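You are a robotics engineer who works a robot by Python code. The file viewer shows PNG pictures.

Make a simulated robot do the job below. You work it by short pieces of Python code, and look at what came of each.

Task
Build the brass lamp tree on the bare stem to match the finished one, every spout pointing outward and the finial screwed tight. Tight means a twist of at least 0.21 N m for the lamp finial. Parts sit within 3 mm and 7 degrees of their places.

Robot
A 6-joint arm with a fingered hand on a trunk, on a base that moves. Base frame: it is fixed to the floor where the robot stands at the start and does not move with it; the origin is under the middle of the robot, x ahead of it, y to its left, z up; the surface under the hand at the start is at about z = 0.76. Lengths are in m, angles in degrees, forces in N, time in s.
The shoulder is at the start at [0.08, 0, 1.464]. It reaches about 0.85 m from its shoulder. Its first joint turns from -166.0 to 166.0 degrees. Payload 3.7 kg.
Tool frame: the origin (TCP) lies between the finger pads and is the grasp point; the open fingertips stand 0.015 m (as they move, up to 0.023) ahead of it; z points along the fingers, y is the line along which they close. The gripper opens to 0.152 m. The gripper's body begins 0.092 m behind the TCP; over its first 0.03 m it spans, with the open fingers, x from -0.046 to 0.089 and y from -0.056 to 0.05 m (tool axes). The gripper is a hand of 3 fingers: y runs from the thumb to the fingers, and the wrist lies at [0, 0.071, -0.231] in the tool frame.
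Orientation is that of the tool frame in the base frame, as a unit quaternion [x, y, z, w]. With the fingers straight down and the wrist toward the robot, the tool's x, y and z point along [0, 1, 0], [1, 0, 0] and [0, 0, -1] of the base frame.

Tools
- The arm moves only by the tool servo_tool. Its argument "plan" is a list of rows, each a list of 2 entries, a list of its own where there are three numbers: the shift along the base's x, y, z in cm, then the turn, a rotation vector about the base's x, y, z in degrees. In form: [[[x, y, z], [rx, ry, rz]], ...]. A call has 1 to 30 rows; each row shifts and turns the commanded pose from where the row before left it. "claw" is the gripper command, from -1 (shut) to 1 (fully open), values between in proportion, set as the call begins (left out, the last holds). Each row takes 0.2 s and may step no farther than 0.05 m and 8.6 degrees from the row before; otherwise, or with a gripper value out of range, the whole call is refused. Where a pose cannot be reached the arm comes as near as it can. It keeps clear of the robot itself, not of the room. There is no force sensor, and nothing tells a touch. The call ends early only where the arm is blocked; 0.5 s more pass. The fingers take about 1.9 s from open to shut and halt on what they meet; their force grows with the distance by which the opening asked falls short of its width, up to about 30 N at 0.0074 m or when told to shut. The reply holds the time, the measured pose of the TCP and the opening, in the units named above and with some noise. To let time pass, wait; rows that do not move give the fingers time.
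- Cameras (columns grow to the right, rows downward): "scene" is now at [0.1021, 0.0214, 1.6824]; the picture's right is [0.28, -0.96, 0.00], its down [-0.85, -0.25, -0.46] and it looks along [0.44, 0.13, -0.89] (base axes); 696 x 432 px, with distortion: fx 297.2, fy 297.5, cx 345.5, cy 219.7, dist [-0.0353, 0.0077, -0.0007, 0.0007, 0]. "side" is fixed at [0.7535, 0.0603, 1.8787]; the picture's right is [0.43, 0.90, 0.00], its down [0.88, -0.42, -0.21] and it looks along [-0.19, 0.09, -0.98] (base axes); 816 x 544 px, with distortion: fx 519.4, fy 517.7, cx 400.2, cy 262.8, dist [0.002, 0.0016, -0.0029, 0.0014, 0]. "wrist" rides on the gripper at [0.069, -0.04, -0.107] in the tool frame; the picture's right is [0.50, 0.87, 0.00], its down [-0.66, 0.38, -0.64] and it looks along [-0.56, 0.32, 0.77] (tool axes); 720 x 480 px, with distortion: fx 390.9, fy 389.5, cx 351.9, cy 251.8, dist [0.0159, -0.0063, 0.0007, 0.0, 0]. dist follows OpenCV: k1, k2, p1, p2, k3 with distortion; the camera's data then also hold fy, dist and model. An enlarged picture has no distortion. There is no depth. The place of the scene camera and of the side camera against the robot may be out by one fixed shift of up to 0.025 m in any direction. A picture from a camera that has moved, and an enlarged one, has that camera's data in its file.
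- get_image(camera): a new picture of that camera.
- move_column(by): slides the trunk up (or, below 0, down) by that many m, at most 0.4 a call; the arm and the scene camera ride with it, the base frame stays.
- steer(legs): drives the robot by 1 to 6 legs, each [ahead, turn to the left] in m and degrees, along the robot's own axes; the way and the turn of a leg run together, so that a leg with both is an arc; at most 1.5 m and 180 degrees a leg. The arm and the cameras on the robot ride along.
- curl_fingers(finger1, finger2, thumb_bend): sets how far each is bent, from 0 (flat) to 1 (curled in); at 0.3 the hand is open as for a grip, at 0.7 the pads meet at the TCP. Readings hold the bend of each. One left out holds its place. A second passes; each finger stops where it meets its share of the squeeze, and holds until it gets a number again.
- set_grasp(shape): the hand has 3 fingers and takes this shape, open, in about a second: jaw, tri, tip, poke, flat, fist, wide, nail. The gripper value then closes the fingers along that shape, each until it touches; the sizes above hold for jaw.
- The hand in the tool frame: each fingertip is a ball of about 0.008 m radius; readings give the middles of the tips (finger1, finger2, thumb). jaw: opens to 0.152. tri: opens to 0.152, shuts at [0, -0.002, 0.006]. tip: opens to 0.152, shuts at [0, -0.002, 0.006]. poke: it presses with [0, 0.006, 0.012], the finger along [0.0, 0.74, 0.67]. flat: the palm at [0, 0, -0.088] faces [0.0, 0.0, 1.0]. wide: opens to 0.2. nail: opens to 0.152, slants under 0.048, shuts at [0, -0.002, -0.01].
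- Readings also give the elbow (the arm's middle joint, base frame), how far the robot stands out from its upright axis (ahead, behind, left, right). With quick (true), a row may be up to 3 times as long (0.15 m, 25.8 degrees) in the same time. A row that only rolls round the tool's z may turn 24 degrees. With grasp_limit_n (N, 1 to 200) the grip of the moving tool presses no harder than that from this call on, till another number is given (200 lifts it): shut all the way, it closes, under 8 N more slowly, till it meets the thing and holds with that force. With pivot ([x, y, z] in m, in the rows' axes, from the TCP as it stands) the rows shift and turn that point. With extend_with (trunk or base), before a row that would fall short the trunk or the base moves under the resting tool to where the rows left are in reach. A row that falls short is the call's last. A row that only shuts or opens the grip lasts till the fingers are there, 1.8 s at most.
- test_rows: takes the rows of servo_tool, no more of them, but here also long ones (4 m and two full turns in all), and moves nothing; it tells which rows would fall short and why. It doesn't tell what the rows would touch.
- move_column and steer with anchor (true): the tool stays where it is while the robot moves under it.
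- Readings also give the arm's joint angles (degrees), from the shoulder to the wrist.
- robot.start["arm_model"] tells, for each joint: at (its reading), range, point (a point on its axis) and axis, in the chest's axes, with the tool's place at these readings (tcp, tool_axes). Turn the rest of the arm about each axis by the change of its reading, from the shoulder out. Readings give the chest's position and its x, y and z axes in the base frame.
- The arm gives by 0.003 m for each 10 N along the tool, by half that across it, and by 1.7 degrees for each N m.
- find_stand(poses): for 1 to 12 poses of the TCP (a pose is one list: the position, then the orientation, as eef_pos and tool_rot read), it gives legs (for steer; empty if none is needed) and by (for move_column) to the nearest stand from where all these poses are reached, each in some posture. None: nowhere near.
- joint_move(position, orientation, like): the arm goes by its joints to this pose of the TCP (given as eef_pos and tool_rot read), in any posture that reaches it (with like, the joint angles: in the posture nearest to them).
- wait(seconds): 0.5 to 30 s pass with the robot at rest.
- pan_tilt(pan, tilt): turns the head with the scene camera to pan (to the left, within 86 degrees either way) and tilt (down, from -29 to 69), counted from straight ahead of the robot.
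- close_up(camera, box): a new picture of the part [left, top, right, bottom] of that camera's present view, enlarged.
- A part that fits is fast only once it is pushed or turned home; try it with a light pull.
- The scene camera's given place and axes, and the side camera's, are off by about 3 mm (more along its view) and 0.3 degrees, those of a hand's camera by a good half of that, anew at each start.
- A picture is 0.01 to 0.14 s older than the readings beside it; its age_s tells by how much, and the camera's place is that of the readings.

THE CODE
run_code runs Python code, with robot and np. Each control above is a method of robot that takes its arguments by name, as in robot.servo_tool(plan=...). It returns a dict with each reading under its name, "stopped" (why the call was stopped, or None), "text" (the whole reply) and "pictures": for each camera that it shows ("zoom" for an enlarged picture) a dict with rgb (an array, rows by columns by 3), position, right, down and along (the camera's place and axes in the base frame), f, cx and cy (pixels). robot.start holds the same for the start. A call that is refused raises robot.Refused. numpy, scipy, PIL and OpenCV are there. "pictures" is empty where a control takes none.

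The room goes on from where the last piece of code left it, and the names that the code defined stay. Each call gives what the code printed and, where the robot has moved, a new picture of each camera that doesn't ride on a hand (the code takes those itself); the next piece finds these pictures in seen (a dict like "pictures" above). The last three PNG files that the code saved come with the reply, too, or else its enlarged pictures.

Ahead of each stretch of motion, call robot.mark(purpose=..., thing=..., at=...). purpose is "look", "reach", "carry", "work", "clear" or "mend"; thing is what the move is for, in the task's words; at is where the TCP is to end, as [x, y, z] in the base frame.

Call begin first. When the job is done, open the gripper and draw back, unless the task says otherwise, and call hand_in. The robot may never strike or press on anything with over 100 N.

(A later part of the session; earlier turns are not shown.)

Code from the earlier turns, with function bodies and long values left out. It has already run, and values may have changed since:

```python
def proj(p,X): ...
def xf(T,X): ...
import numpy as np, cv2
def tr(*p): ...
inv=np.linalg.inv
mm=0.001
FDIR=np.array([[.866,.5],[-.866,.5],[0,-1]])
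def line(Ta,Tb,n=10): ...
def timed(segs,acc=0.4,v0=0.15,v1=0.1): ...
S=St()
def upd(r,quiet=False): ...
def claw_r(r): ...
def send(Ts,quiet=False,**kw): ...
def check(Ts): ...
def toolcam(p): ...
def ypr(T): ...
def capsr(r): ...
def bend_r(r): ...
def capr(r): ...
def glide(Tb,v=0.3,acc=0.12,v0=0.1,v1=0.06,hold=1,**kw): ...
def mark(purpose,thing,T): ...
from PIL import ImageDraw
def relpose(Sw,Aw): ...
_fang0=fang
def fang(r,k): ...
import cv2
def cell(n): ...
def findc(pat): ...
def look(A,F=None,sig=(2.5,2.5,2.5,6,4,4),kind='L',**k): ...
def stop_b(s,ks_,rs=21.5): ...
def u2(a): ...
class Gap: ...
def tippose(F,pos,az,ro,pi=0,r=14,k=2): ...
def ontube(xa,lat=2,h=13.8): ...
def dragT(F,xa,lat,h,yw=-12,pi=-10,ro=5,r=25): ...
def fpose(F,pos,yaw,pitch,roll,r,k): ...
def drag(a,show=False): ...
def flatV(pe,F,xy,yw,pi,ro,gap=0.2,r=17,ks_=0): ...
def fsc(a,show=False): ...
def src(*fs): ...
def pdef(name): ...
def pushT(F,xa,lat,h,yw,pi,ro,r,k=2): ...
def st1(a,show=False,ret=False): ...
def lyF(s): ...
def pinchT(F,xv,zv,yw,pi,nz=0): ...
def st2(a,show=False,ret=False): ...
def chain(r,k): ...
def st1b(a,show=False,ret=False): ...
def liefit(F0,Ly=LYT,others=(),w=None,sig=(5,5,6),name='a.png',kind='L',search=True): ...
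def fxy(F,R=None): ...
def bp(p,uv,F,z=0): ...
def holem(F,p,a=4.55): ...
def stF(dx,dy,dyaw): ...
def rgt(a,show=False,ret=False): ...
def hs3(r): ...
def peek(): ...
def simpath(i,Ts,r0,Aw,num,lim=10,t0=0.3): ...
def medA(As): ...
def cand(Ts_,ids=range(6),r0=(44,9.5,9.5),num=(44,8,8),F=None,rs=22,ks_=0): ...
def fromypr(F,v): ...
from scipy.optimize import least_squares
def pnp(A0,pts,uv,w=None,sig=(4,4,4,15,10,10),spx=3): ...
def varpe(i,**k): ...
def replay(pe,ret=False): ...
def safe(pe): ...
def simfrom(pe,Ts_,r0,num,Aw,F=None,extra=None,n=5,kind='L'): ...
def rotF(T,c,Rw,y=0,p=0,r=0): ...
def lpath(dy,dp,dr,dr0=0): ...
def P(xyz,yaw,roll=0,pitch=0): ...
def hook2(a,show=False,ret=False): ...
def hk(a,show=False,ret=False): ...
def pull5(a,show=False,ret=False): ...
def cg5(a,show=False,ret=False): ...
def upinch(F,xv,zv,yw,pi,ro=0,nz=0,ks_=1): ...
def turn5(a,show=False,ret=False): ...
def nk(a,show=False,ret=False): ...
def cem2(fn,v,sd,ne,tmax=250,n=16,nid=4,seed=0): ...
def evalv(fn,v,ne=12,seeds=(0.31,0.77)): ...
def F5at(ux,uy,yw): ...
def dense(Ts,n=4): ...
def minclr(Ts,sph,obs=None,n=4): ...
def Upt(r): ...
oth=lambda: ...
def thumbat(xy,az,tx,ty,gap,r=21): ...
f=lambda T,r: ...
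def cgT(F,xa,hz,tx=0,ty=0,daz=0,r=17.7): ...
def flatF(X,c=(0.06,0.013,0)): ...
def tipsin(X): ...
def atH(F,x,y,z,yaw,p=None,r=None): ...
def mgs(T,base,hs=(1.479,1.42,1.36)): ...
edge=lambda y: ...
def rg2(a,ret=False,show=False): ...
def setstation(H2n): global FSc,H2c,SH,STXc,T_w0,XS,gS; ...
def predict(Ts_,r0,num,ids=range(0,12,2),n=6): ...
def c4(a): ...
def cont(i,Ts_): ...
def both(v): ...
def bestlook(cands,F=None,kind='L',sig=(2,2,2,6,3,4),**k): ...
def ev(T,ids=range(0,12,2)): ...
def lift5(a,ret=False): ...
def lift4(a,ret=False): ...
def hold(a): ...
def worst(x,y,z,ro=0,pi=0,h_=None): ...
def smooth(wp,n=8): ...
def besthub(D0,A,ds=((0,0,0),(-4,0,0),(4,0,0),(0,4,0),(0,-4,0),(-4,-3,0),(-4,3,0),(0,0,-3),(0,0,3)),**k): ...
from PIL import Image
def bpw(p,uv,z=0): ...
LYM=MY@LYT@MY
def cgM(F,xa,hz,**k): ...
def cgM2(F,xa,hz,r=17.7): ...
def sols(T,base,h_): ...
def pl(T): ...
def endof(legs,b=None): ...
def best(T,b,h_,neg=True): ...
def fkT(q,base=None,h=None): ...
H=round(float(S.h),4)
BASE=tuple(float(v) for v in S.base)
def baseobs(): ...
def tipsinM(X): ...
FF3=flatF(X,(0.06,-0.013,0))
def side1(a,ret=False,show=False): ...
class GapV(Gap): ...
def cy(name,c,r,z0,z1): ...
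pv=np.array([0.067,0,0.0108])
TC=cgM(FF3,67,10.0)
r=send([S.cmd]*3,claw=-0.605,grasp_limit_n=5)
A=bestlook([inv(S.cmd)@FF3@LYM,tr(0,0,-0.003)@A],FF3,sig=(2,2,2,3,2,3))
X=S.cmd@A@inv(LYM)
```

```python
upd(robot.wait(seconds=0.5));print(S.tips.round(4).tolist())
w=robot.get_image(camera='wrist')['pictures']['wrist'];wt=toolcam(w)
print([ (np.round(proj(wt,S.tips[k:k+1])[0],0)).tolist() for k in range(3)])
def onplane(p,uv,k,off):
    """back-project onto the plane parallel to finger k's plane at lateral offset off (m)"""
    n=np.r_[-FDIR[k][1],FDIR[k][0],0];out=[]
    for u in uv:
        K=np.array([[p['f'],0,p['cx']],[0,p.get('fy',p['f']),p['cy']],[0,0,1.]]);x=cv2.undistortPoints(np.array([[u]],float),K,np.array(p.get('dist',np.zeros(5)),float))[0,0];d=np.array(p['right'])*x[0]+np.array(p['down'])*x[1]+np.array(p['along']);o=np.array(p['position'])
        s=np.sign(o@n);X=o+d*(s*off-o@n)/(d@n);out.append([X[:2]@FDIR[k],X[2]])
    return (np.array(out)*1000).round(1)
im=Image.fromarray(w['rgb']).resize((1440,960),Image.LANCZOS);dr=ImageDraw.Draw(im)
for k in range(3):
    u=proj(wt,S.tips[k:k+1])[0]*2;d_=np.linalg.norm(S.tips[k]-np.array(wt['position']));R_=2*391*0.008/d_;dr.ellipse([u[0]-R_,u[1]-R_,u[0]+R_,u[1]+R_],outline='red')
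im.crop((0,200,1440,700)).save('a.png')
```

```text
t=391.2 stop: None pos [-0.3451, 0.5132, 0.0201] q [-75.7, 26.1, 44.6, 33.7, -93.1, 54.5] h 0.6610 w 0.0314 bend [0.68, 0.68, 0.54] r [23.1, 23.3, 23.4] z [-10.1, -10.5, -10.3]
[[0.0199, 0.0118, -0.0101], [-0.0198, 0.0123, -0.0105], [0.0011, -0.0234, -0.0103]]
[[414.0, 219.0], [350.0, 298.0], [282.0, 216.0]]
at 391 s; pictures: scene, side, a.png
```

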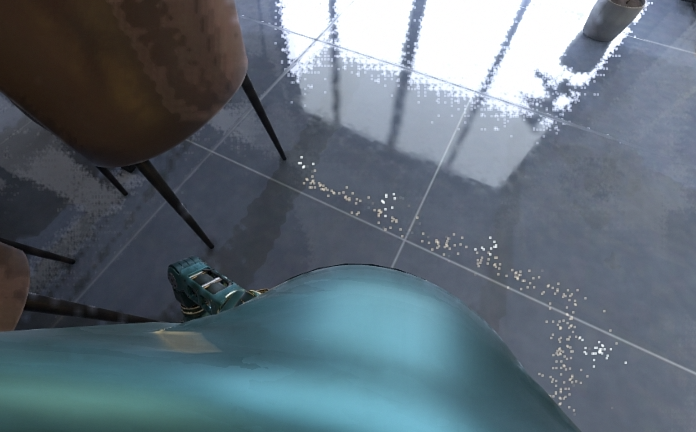

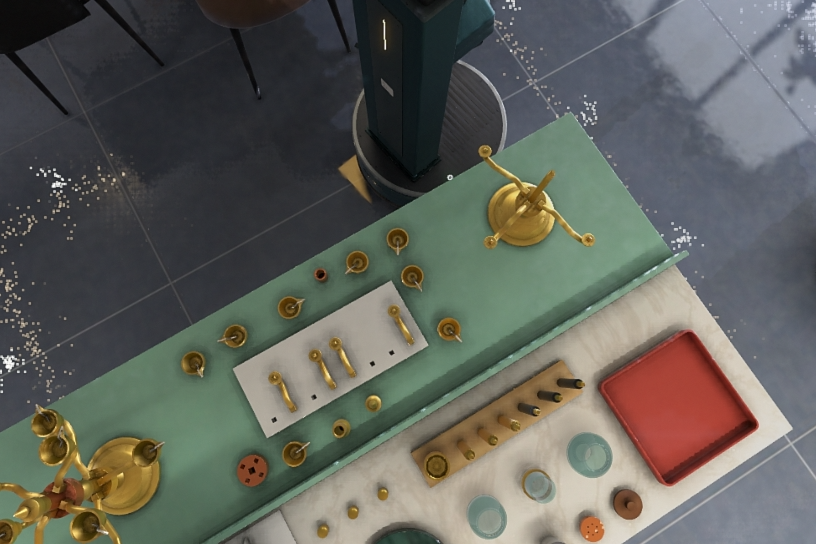

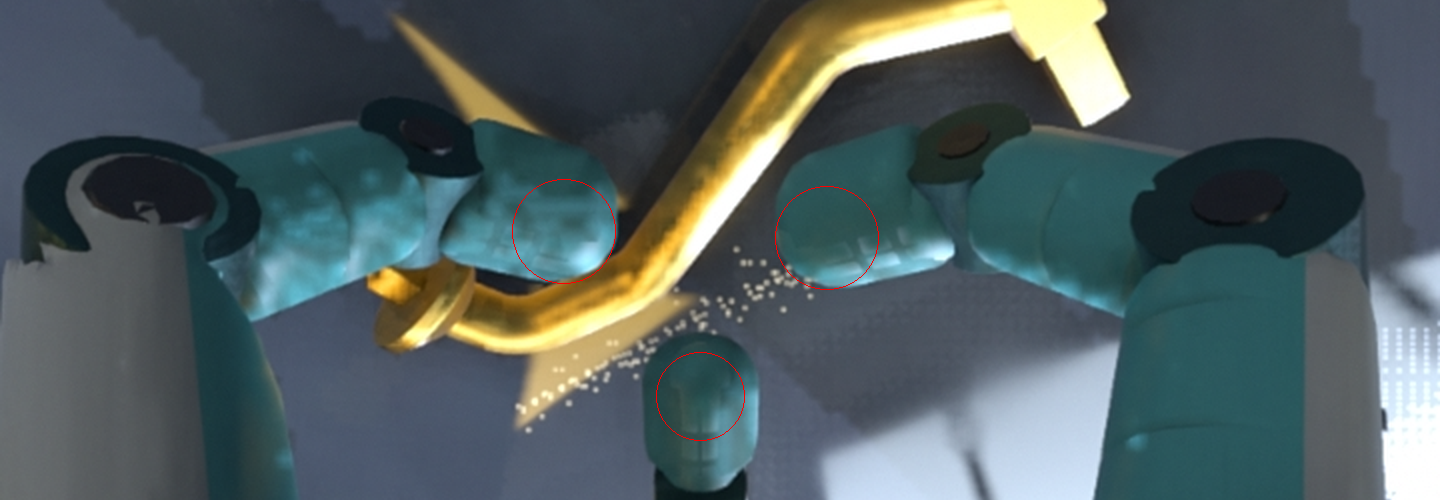

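```python
cv=lambda L:[(u/2,v/2+100) for u,v in L]
for off in(0.010,0.012): print(off,'f1 joints',onplane(wt,cv([(965,140),(1238,196)]),0,off).tolist(),'thumb joints',onplane(wt,cv([(425,135),(148,190)]),2,off).tolist())
# circle fit of the dome silhouettes, centre on the finger's plane
for k,pts in((0,[(912,126),(850,140),(805,160),(782,190),(776,230),(790,268),(830,289),(900,275),(950,258)]),(2,[(480,119),(545,135),(590,158),(612,190),(618,225),(605,262),(565,282),(500,272),(445,255)])):
    K=np.array([[wt['f'],0,wt['cx']],[0,wt.get('fy',wt['f']),wt['cy']],[0,0,1.]]);x=cv2.undistortPoints(np.array(cv(pts),float)[:,None],K,np.array(wt['dist'],float))[:,0];d=x[:,:1]*wt['right']+x[:,1:]*wt['down']+wt['along'];d/=np.linalg.norm(d,axis=1)[:,None];o=np.array(wt['position'])
    def res(y):
        c=np.r_[FDIR[k]*y[0],y[1]]*mm;u=np.r_[FDIR[k]*np.cos(y[3]),-np.sin(y[3])];P_=c+np.linspace(0,0.025,101)[:,None]*u
        return np.array([np.linalg.norm(np.cross(P_-o,di),axis=1).min() for di in d])*1000-y[2]
    s_=least_squares(res,[25,-8,10,0.1]);print(k,s_.x[:3].round(1),np.degrees(s_.x[3]).round(1),s_.fun.round(1))
```

```text
0.01 f1 joints [[46.1, -17.1], [64.7, -45.3]] thumb joints [[46.0, -15.6], [64.6, -44.1]]
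0.012 f1 joints [[46.0, -20.2], [63.9, -47.4]] thumb joints [[45.8, -18.7], [63.7, -46.2]]
0 [26.  -7.7 10.4] 11.1 [-0.6  0.6  0.3 -0.2 -0.3  0.3  0.3  0.1 -0.4]
2 [25.8 -6.1 10.6] 11.1 [-0.5  0.6  0.1 -0.4 -0.2  0.4  0.   0.  -0.2]
at 391 s; pictures: none, as the robot has not moved
```

```python
FF4=flatF(X,(0.06,-0.013,0));print(fxy(FF4,FF3))
TC=cgM(FF4,66,-3.8,r=18.4);Tm=cgM(FF4,66,5,r=18.4);print(best(TC,BASE,H),check([S.cmd,Tm,TC]))
send(timed([(smooth([S.cmd,Tm,TC],6),0.1)],acc=0.05,v0=0.05,v1=0.03)+[TC]*2);print(S.tips.round(4).tolist())
A=look(inv(S.cmd)@FF4@LYM,FF4,sig=(1,1,1.5,1.5,1,1));X=S.cmd@A@inv(LYM);print(fxy(X,FF4),ypr(X));tipsinM(X);print((xf(A,pv)[0]*1000).round(1))
```

```text
[ 0.3  4.4 -0.4 -1.8]
test: every row is in reach
(np.float64(5.720346236532392), array([-74.91  ,  29.9339,  33.1129,  34.0264, -86.3572,  50.8964])) every row is in reach
t=393.0 stop: None pos [-0.3464, 0.5164, 0.0011] q [-75.2, 29.8, 33.2, 34.1, -86.1, 50.9] h 0.6610 w 0.0306 bend [0.68, 0.68, 0.54] r [23.1, 23.3, 23.3] z [-10.1, -10.5, -10.2]
   meas-cmd mm [ 1.1 -0.9 -1.2] deg [0.11 0.03 0.07]
[[0.0199, 0.0118, -0.0101], [-0.0198, 0.0123, -0.0105], [-0.0003, -0.0233, -0.0102]]
  fit ['118/163 med 0.48', '85/94 med 0.51']
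tube (y,z) at x=-15,0,15: [-5.08, -6.65] [-5.01, -6.88] [-4.95, -7.12] hump x 40.0 tenon end [53.41 45.13 -1.94]
in F [ 28.  -23.4   9.9  -0.2  -1.2  83.4] tip [-0.5 19.8  4.3] sd [0.  0.1 0.1 0.1 0.1 0.1]
[-0.7  0.1  0.7 -0.3] [11.6  0.6 -0.7]
tips [[42.4, 1.3, 12.2], [79.8, -11.8, 13.1], [72.7, 28.2, 12.3]] across [-16.7 -17.4  18.3] above tube centre [3.1 4.  3.2]
[-0.4 -5.  -6.9]
at 393 s; pictures: scene, side, a.png
```

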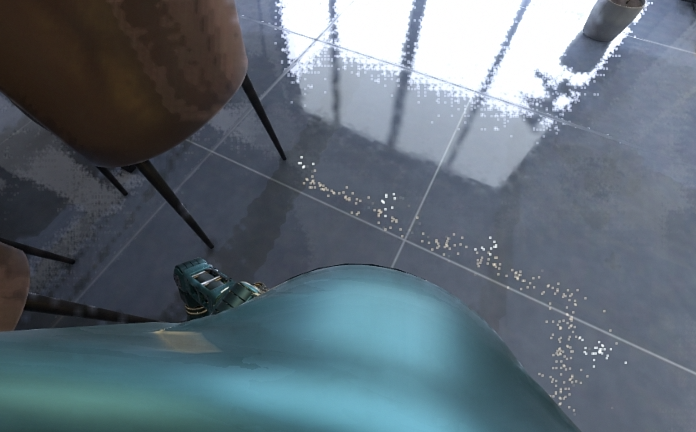

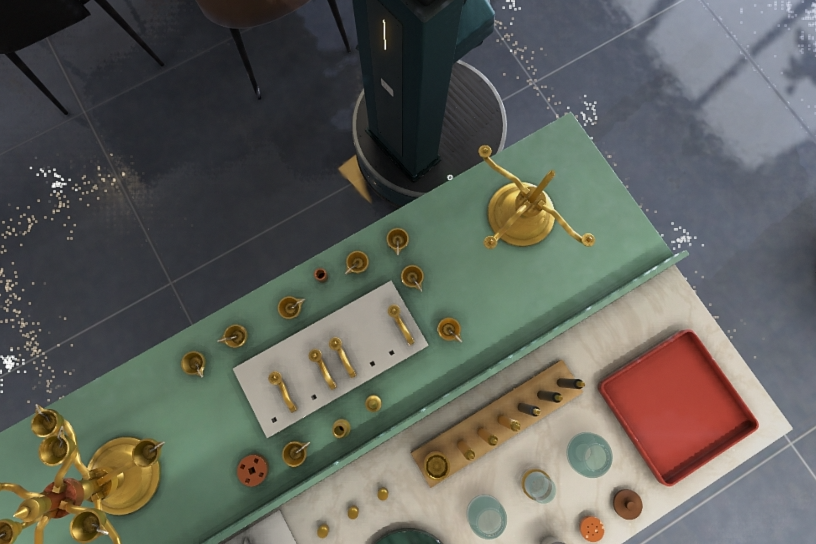

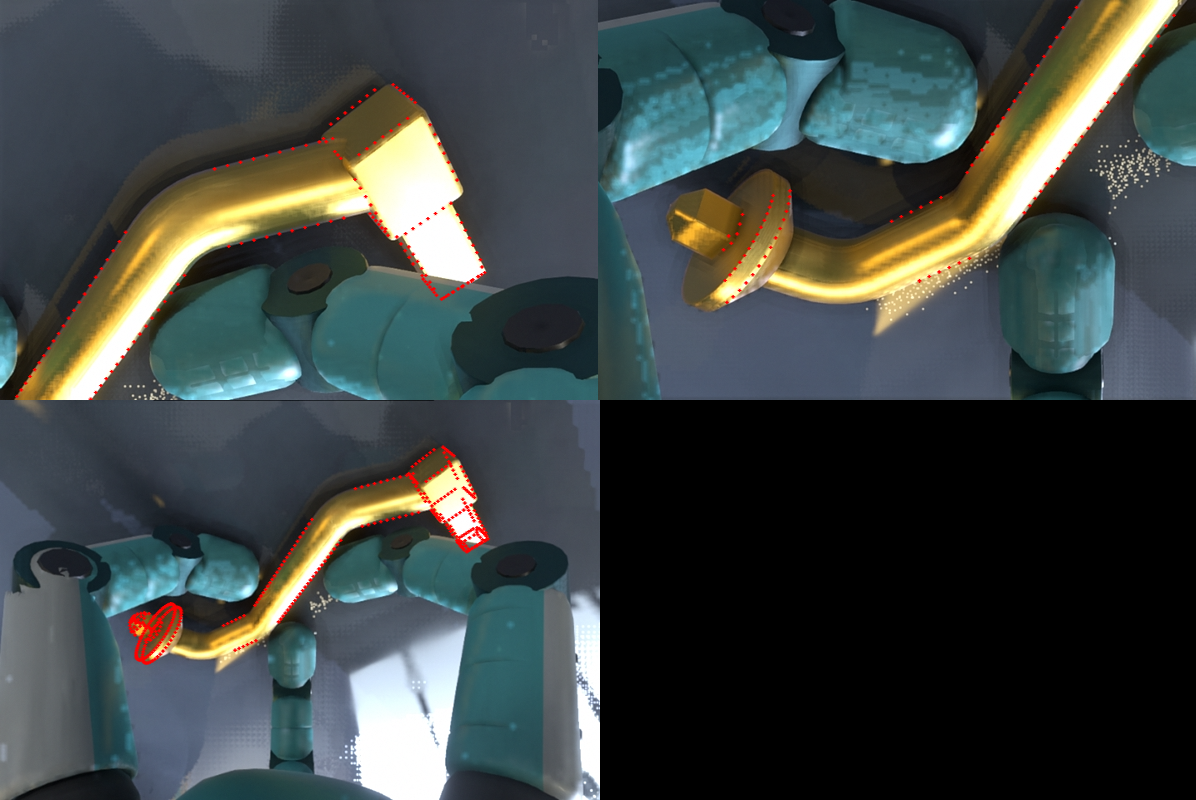

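```python
TC2=tr(0,0,-0.0025)@TC;print(best(TC2,BASE,H)[0],check([S.cmd,TC2]))
send(line(S.cmd,TC2,2)+[TC2]*2);print(S.tips.round(4).tolist())
A=look(inv(S.cmd)@FF4@LYM,FF4,sig=(1,1,1.5,1.5,1,1),search=False);X=S.cmd@A@inv(LYM);print(fxy(X,FF4),ypr(X));tipsinM(X);print((xf(A,pv)[0]*1000).round(1))
```

```text
test: every row is in reach
3.929190089480006 every row is in reach
t=393.9 stop: None pos [-0.3465, 0.5167, -0.001] q [-75.2, 30.5, 31.2, 34.1, -85.1, 50.2] h 0.6610 w 0.0306 bend [0.68, 0.68, 0.54] r [23.1, 23.3, 23.3] z [-10.1, -10.5, -10.2]
   meas-cmd mm [ 1.  -0.6 -0.8] deg [-0.   -0.    0.07]
[[0.0199, 0.0118, -0.0101], [-0.0198, 0.0123, -0.0105], [-0.0003, -0.0233, -0.0102]]
  fit ['114/158 med 0.53', '86/94 med 0.63']
tube (y,z) at x=-15,0,15: [-5.21, -8.77] [-5.13, -8.99] [-5.04, -9.21] hump x 39.9 tenon end [53.29 45.07 -3.93]
in F [ 28.  -23.5   9.5  -0.3  -1.3  83.4] tip [-0.4 19.8  3.8] sd [0.  0.1 0.1 0.2 0.1 0.1]
[-0.6  0.1  0.2 -0.3] [11.6  0.5 -0.7]
tips [[42.3, 1.3, 10.1], [79.7, -11.9, 11.0], [72.6, 28.1, 10.2]] across [-16.8 -17.5  18.2] above tube centre [1.  1.9 1. ]
[-0.4 -5.1 -9. ]
at 394 s; pictures: scene, side, a.png
```

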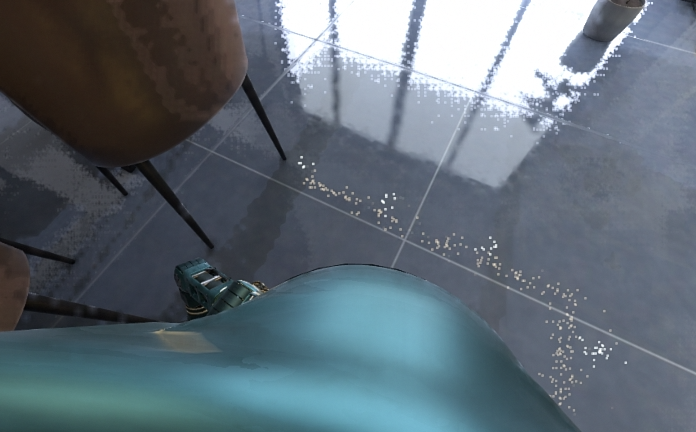

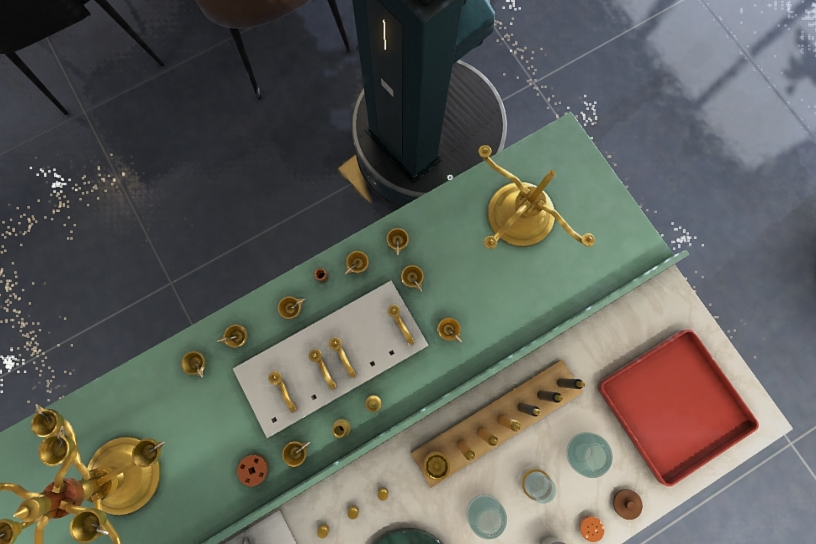

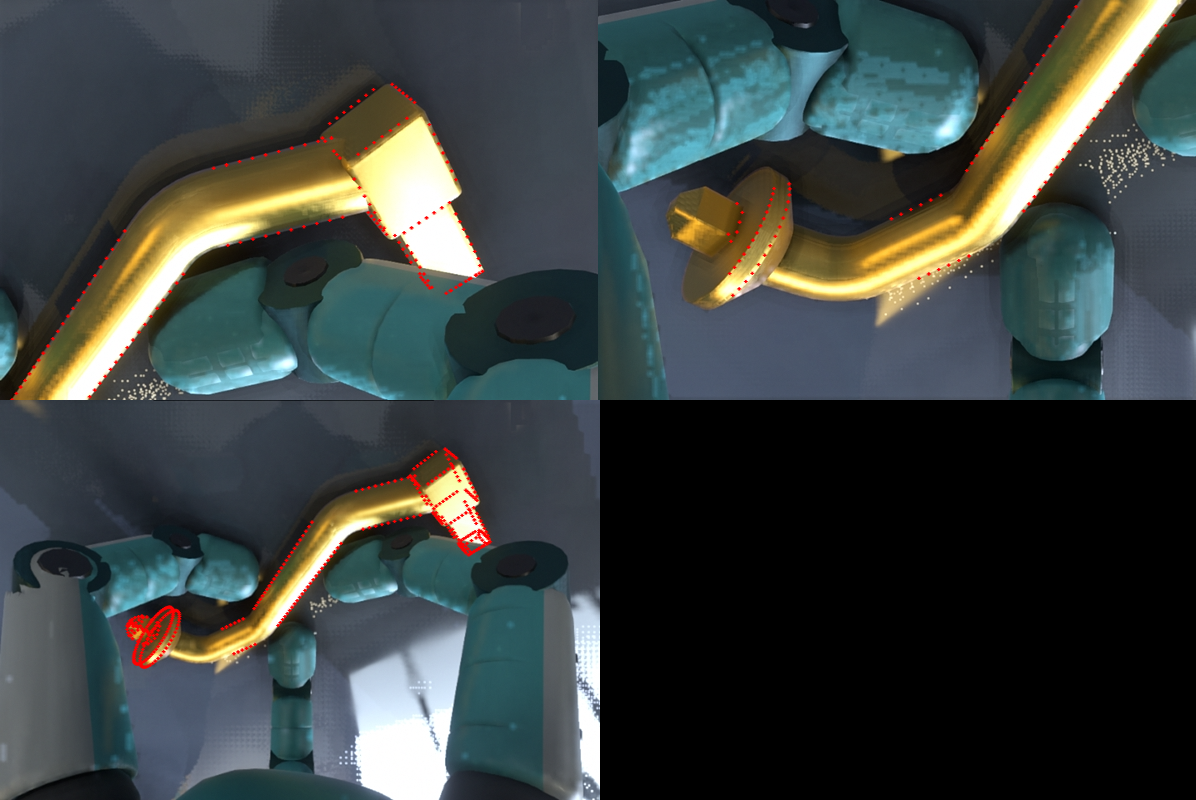

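```python
TC3=tr(0,0,-0.0025)@TC2;print(best(TC3,BASE,H)[0],check([S.cmd,TC3]))
send(line(S.cmd,TC3,2)+[TC3]*2);print(S.tips.round(4).tolist())
A=look(inv(S.cmd)@FF4@LYM,FF4,sig=(1,1,1.5,1.5,1,1),search=False);X=S.cmd@A@inv(LYM);print(fxy(X,FF4),ypr(X));tipsinM(X);print((xf(A,pv)[0]*1000).round(1))
```

```text
test: every row is in reach
2.132980047917843 every row is in reach
t=394.8 stop: None pos [-0.3466, 0.5164, -0.0017] q [-75.1, 31.2, 29.4, 34.2, -84.3, 49.7] h 0.6611 w 0.0313 bend [0.68, 0.68, 0.54] r [23.1, 23.3, 23.3] z [-10.1, -10.5, -10.2]
   meas-cmd mm [ 0.9 -0.9  1. ] deg [ 0.14 -0.08  0.07]
[[0.0199, 0.0118, -0.0101], [-0.0198, 0.0123, -0.0105], [-0.0003, -0.0233, -0.0102]]
  fit ['113/158 med 0.58', '88/94 med 0.63']
tube (y,z) at x=-15,0,15: [-5.22, -9.77] [-5.15, -10.02] [-5.07, -10.26] hump x 39.9 tenon end [53.33 45.02 -5.  ]
in F [ 28.  -23.5   8.1  -0.3  -1.2  83.3] tip [-0.4 19.7  2.4] sd [0.  0.1 0.1 0.2 0.1 0.1]
[-0.6 -0.  -1.2 -0.3] [11.6  0.6 -0.8]
tips [[42.3, 1.2, 9.1], [79.8, -11.9, 10.1], [72.6, 28.0, 9.1]] across [-16.9 -17.5  18.1] above tube centre [-0.   0.9 -0. ]
[ -0.4  -5.1 -10. ]
at 395 s; pictures: scene, side, a.png
```

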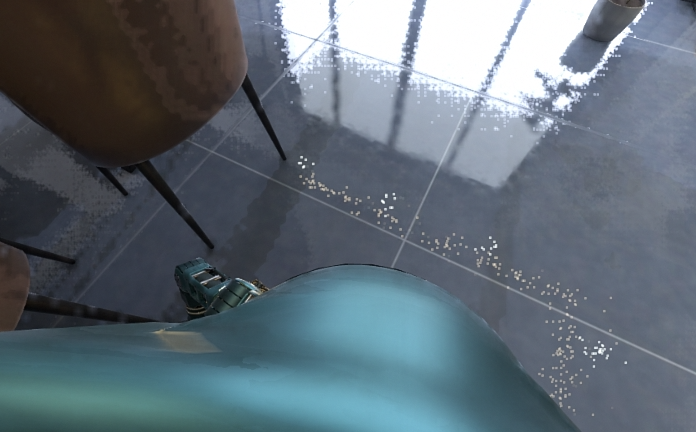

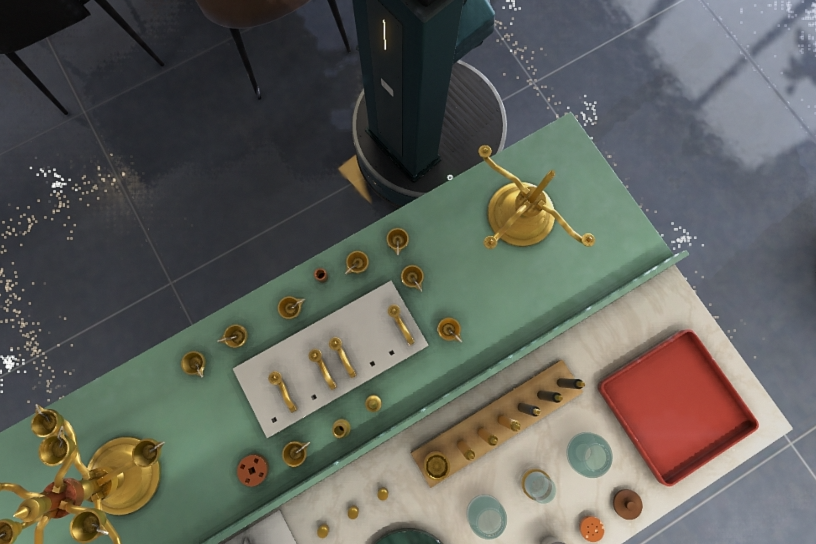

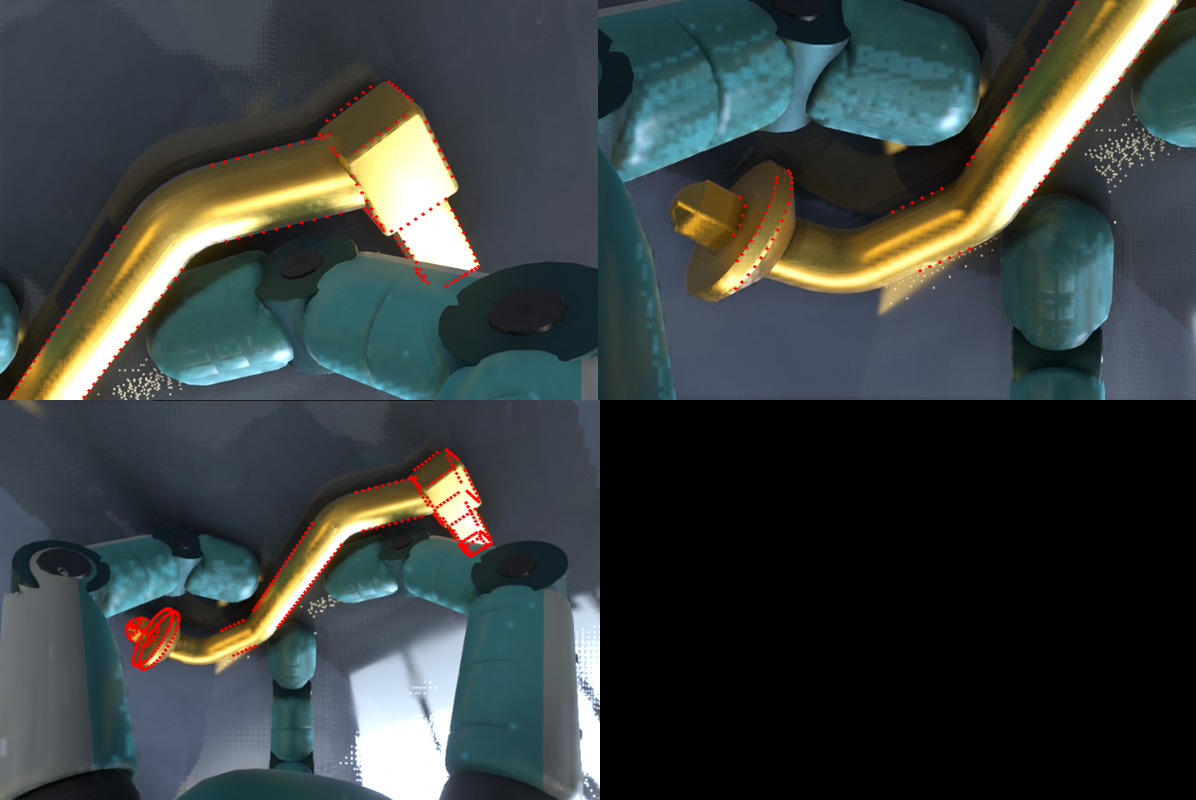

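```python
r=send([S.cmd]*2,claw=-1,grasp_limit_n=5);print(S.tips.round(4).tolist())
A=look(A,FF4,sig=(2,2,3,6,3,3));X=S.cmd@A@inv(LYM);print(fxy(X,FF4),ypr(X));tipsinM(X);print((xf(A,pv)[0]*1000).round(1))
```

```text
t=395.5 stop: None pos [-0.3481, 0.5169, -0.0023] q [-75.2, 31.2, 29.5, 34.2, -84.3, 49.6] h 0.6610 w 0.0205 bend [0.71, 0.71, 0.56] r [16.5, 17.5, 18.5] z [-10.1, -9.9, -10.6]
   meas-cmd mm [-0.6 -0.4  0.4] deg [-0.03  0.11  0.07]
[[0.0147, 0.0076, -0.0101], [-0.015, 0.009, -0.0099], [0.0007, -0.0185, -0.0106]]
  fit ['123/162 med 0.43', '70/76 med 0.57']
tube (y,z) at x=-15,0,15: [-5.63, -9.77] [-5.49, -9.86] [-5.36, -9.94] hump x 38.8 tenon end [51.9  44.88 -4.4 ]
in F [ 29.2 -23.3   7.5  -0.5  -1.8  83.6] tip [ 1.  20.1  1.8] sd [0.  0.1 0.1 0.2 0.1 0.1]
[ 0.8  0.3 -1.9 -0.5] [11.4  0.  -0.5]
tips [[47.3, 3.6, 9.4], [75.0, -7.3, 9.3], [69.0, 23.8, 9.8]] across [-13.  -14.6  13. ] above tube centre [0.3 0.2 0.6]
[-1.6 -5.5 -9.8]
at 396 s; pictures: scene, side, a.png
```

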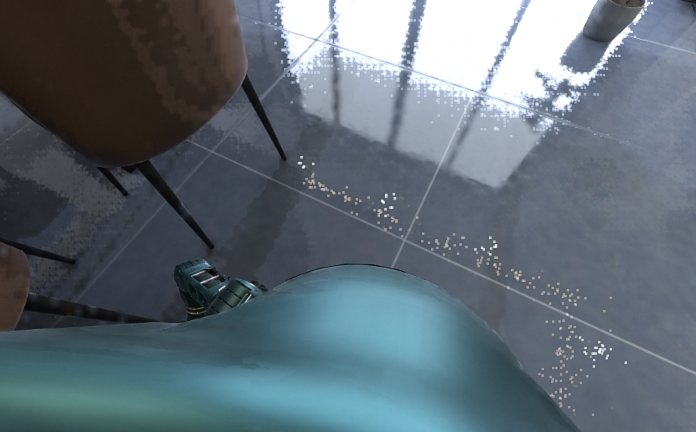

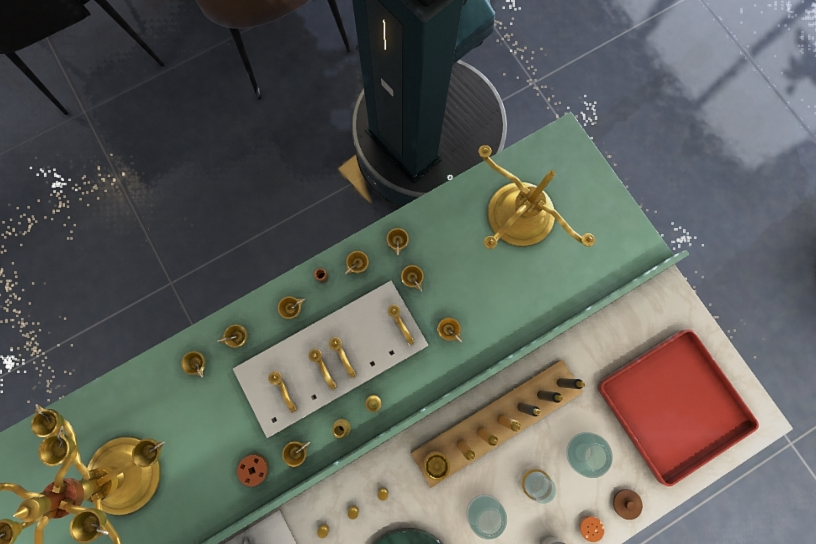

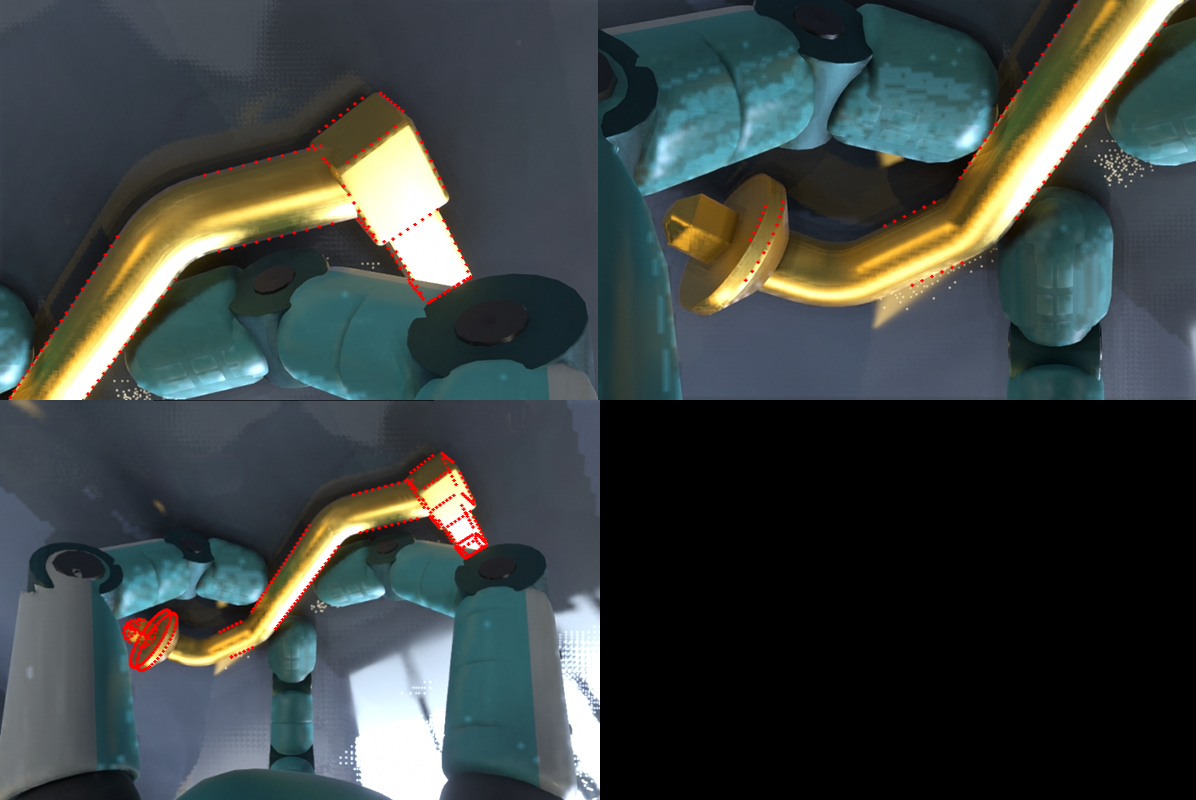

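```python
A_c=A.copy();T0=S.cmd
r=send([tr(0,0,z*mm)@T0 for z in(0,3,8,15,21,24,24,24)]);print(S.tips.round(4).tolist())
A=look(A,FF4,sig=(2,2,3,8,4,4));X=S.cmd@A@inv(LYM);tipsinM(X);print(relpose(A_c,A).round(1),(xf(A,pv)[0]*1000).round(1))
```

```text
t=397.4 stop: None pos [-0.3465, 0.5176, 0.02] q [-75.0, 25.9, 45.0, 34.0, -92.8, 55.3] h 0.6610 w 0.0 bend [0.74, 0.74, 0.88] r [8.2, 8.0, 7.9] z [-6.6, -8.2, -8.9]
   meas-cmd mm [ 1.   0.3 -1.3] deg [-0.   -0.    0.07]
[[0.0072, 0.0039, -0.0066], [-0.007, 0.0039, -0.0082], [-0.0001, -0.0079, -0.0089]]
  fit ['134/143 med 0.52', '3/9 med 0.34']
tube (y,z) at x=-15,0,15: [-7.81, 11.93] [-7.93, 11.88] [-8.05, 11.82] hump x 39.0 tenon end [52.98 41.63 16.84]
in F [ 30.  -26.3   9.7   0.4  -1.7  84.3] tip [ 1.  16.6  4.6] sd [0.  0.2 0.2 0.3 0.1 0.3]
tips [[55.2, 2.1, 27.5], [68.7, -2.3, 29.1], [65.7, 11.1, 29.9]] across [-12.  -11.9  -0.1] above tube centre [18.4 20.  20.8]
[ -0.3 -21.7   1.1   0.7   0.9  -0. ] [-1.3 -7.9 11.9]
at 397 s; pictures: scene, side, a.png
```

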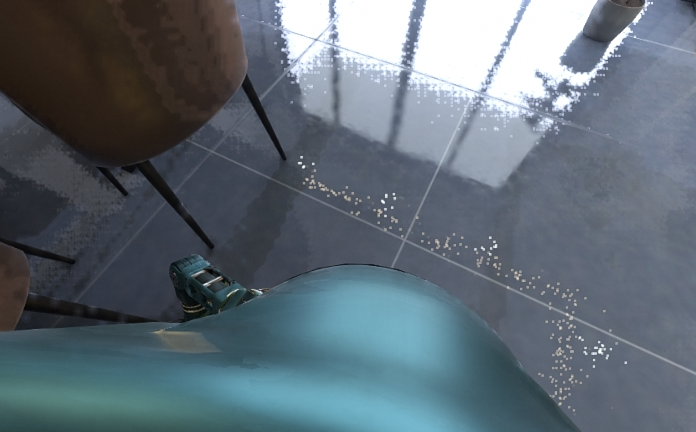

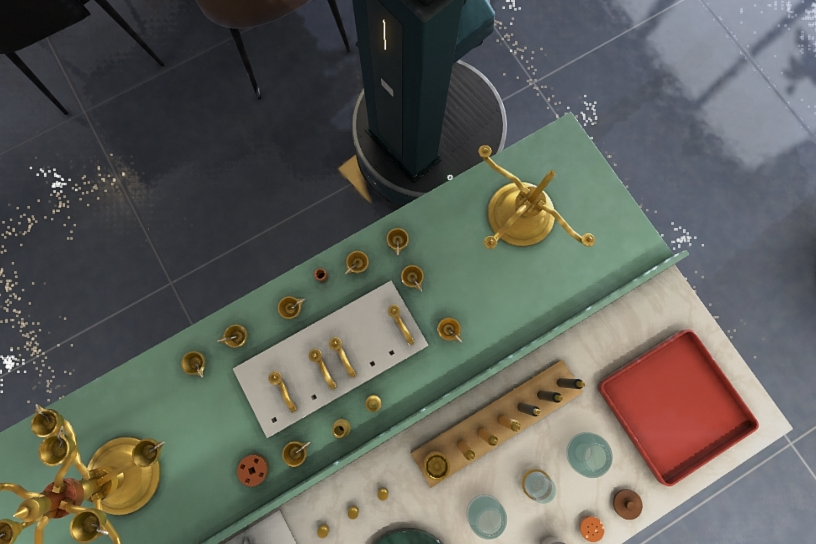

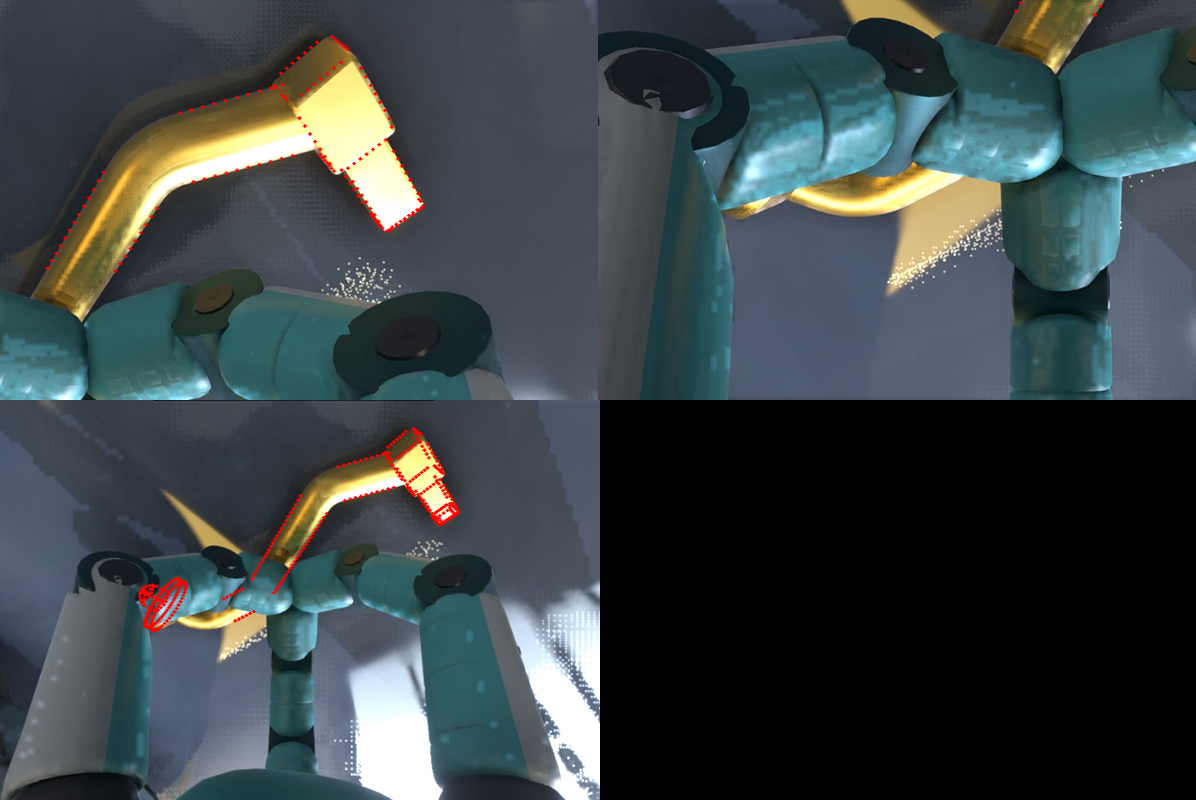

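```python
FF5=flatF(X,(0.06,-0.013,0));FF5[2,3]=FF4[2,3];print(fxy(FF5,FF4))
TC=cgM(FF5,65.5,-6.2,r=18.8);Tm=cgM(FF5,65.5,12,r=18.8)
send([S.cmd]+line(S.cmd,Tm,3)[1:]+[Tm]*2,claw=-0.605,grasp_limit_n=10);print(S.tips.round(4).tolist())
if S.rt.min()>0.020:
    glide(TC,v=0.12,acc=0.06,v0=0.06,v1=0.03,hold=2);print(S.tips.round(4).tolist())
    A=look(inv(S.cmd)@FF5@LYM,FF5,sig=(1.5,1.5,1.5,1.5,1,1));X=S.cmd@A@inv(LYM);print(fxy(X,FF5),ypr(X));tipsinM(X);print((xf(A,pv)[0]*1000).round(1))
```

```text
[ 1.1 -3.   0.   0.4]
t=398.6 stop: None pos [-0.3461, 0.5137, 0.0174] q [-75.4, 26.1, 44.2, 34.1, -92.1, 55.2] h 0.6610 w 0.0286 bend [0.68, 0.68, 0.54] r [22.7, 23.4, 24.1] z [-9.9, -10.1, -8.6]
   meas-cmd mm [ 0.4 -1.5 -0.7] deg [-0.   -0.   -0.33]
[[0.0201, 0.0106, -0.0099], [-0.0207, 0.011, -0.0101], [0.0001, -0.0241, -0.0086]]
t=399.9 stop: None pos [-0.3441, 0.5143, -0.0014] q [-75.4, 30.1, 31.9, 34.2, -85.3, 50.5] h 0.6610 w 0.0291 bend [0.68, 0.68, 0.54] r [22.7, 23.7, 23.0] z [-9.9, -9.5, -10.6]
   meas-cmd mm [ 2.4 -0.9 -1.3] deg [-0.   -0.   -0.33]
[[0.0201, 0.0106, -0.0099], [-0.0204, 0.0121, -0.0095], [-0.0002, -0.023, -0.0106]]
  fit ['116/156 med 0.53', '94/101 med 0.52']
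tube (y,z) at x=-15,0,15: [-4.95, -9.08] [-5.12, -9.31] [-5.29, -9.53] hump x 38.6 tenon end [52.84 44.19 -4.23]
in F [ 28.8 -23.5   9.9   0.7  -1.3  83.4] tip [-0.3 19.3  4.2] sd [0.  0.1 0.1 0.1 0.1 0.1]
[-0.1 -0.4  0.6  0.6] [12.9  0.5 -0.7]
tips [[41.4, 2.5, 9.6], [79.5, -11.3, 9.7], [70.9, 28.3, 10.2]] across [-15.9 -17.   17.9] above tube centre [0.5 0.6 1.1]
[-1.7 -5.  -9.3]
at 400 s; pictures: scene, side, a.png
```

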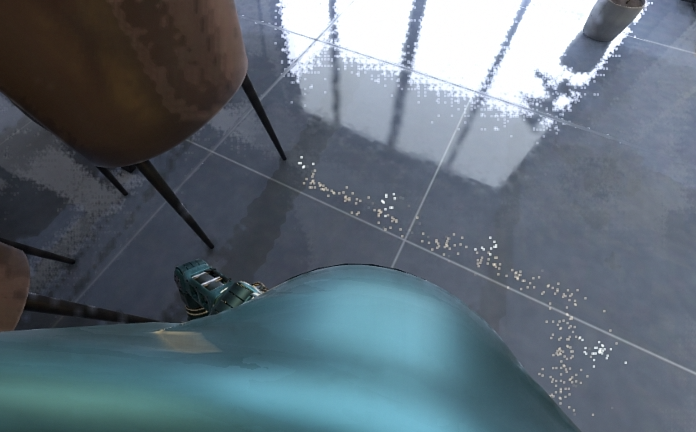

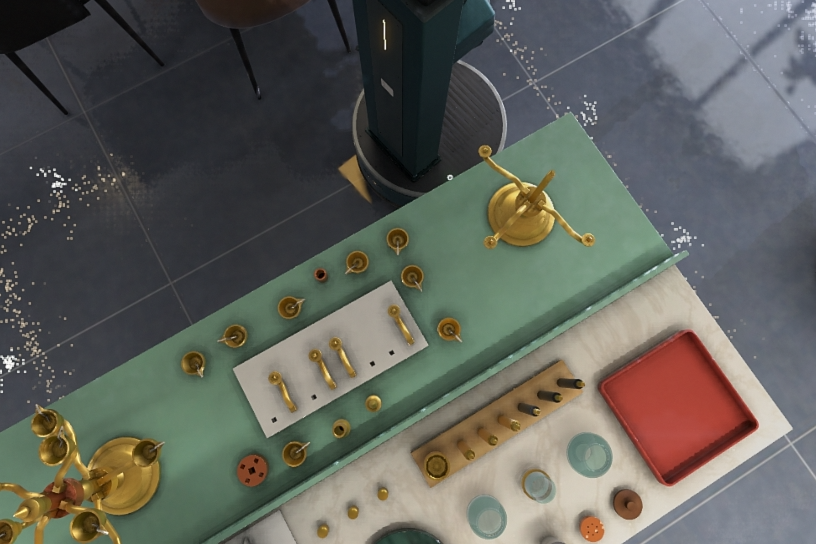

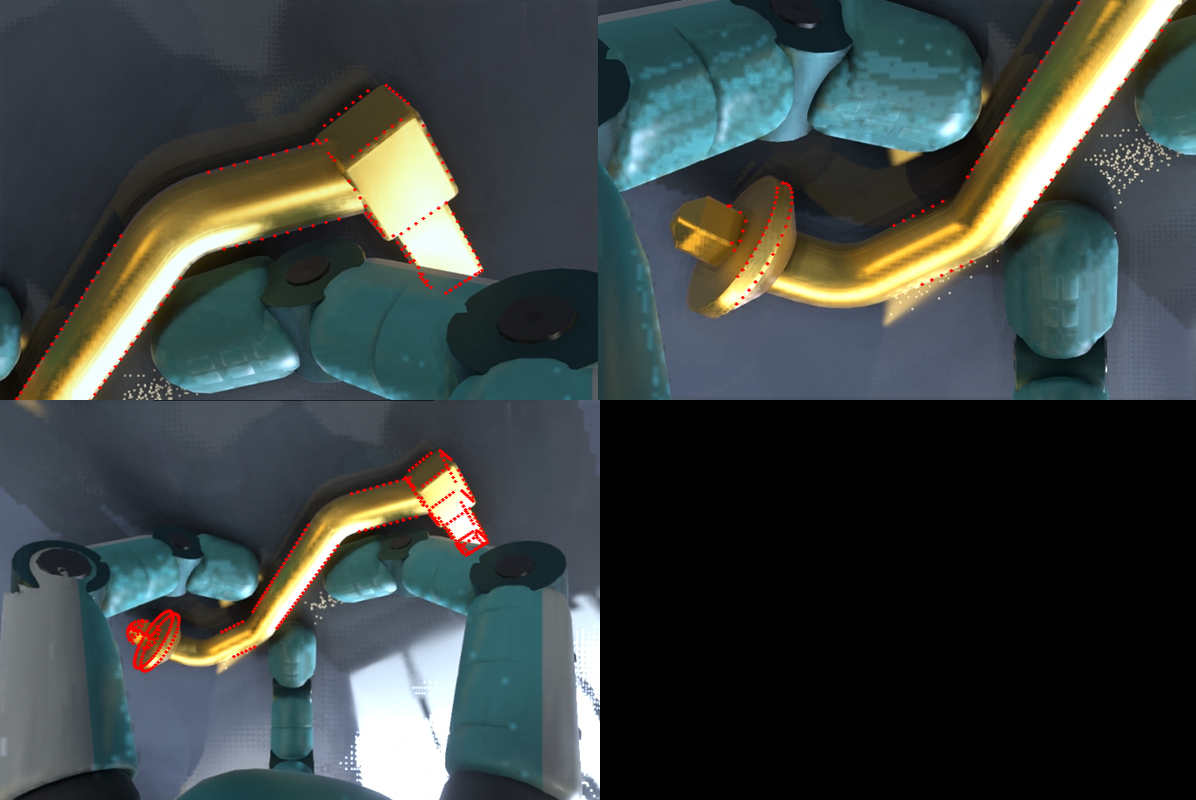

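```python
r=send([S.cmd]*7,claw=-1);print(S.tips.round(4).tolist())
A=look(A,FF5,sig=(2,2,3,6,3,3));X=S.cmd@A@inv(LYM);print(fxy(X,FF5),ypr(X));tipsinM(X);print((xf(A,pv)[0]*1000).round(1))
```

```text
t=401.6 stop: None pos [-0.3441, 0.5141, -0.0016] q [-75.4, 30.1, 31.8, 34.2, -85.2, 50.6] h 0.6609 w 0.0121 bend [0.75, 0.75, 0.56] r [7.9, 10.0, 20.2] z [-10.0, -12.2, -10.9]
   meas-cmd mm [ 2.4 -1.1 -1.5] deg [-0.   -0.   -0.33]
[[0.0069, 0.0039, -0.01], [-0.0087, 0.0049, -0.0122], [-0.0005, -0.0202, -0.0109]]
  fit ['119/163 med 0.32', '69/76 med 0.28']
tube (y,z) at x=-15,0,15: [-6.3, -10.52] [-6.73, -9.75] [-7.15, -8.99] hump x 37.6 tenon end [52.56 42.05 -6.41]
in F [ 30.5 -25.3   7.8   1.5  -3.   90.1] tip [ 0.7 17.4  6.4] sd [0.  0.1 0.1 0.2 0.1 0.1]
[ 1.3 -1.8  0.5  1.7] [14.  -1.2  6. ]
tips [[54.8, 3.4, 8.7], [69.5, -2.2, 10.0], [68.8, 24.2, 11.5]] across [-10.8 -11.5  13.3] above tube centre [-0.4  0.9  2.4]
[-2.6 -6.6 -9.9]
at 402 s; pictures: scene, side, a.png
```

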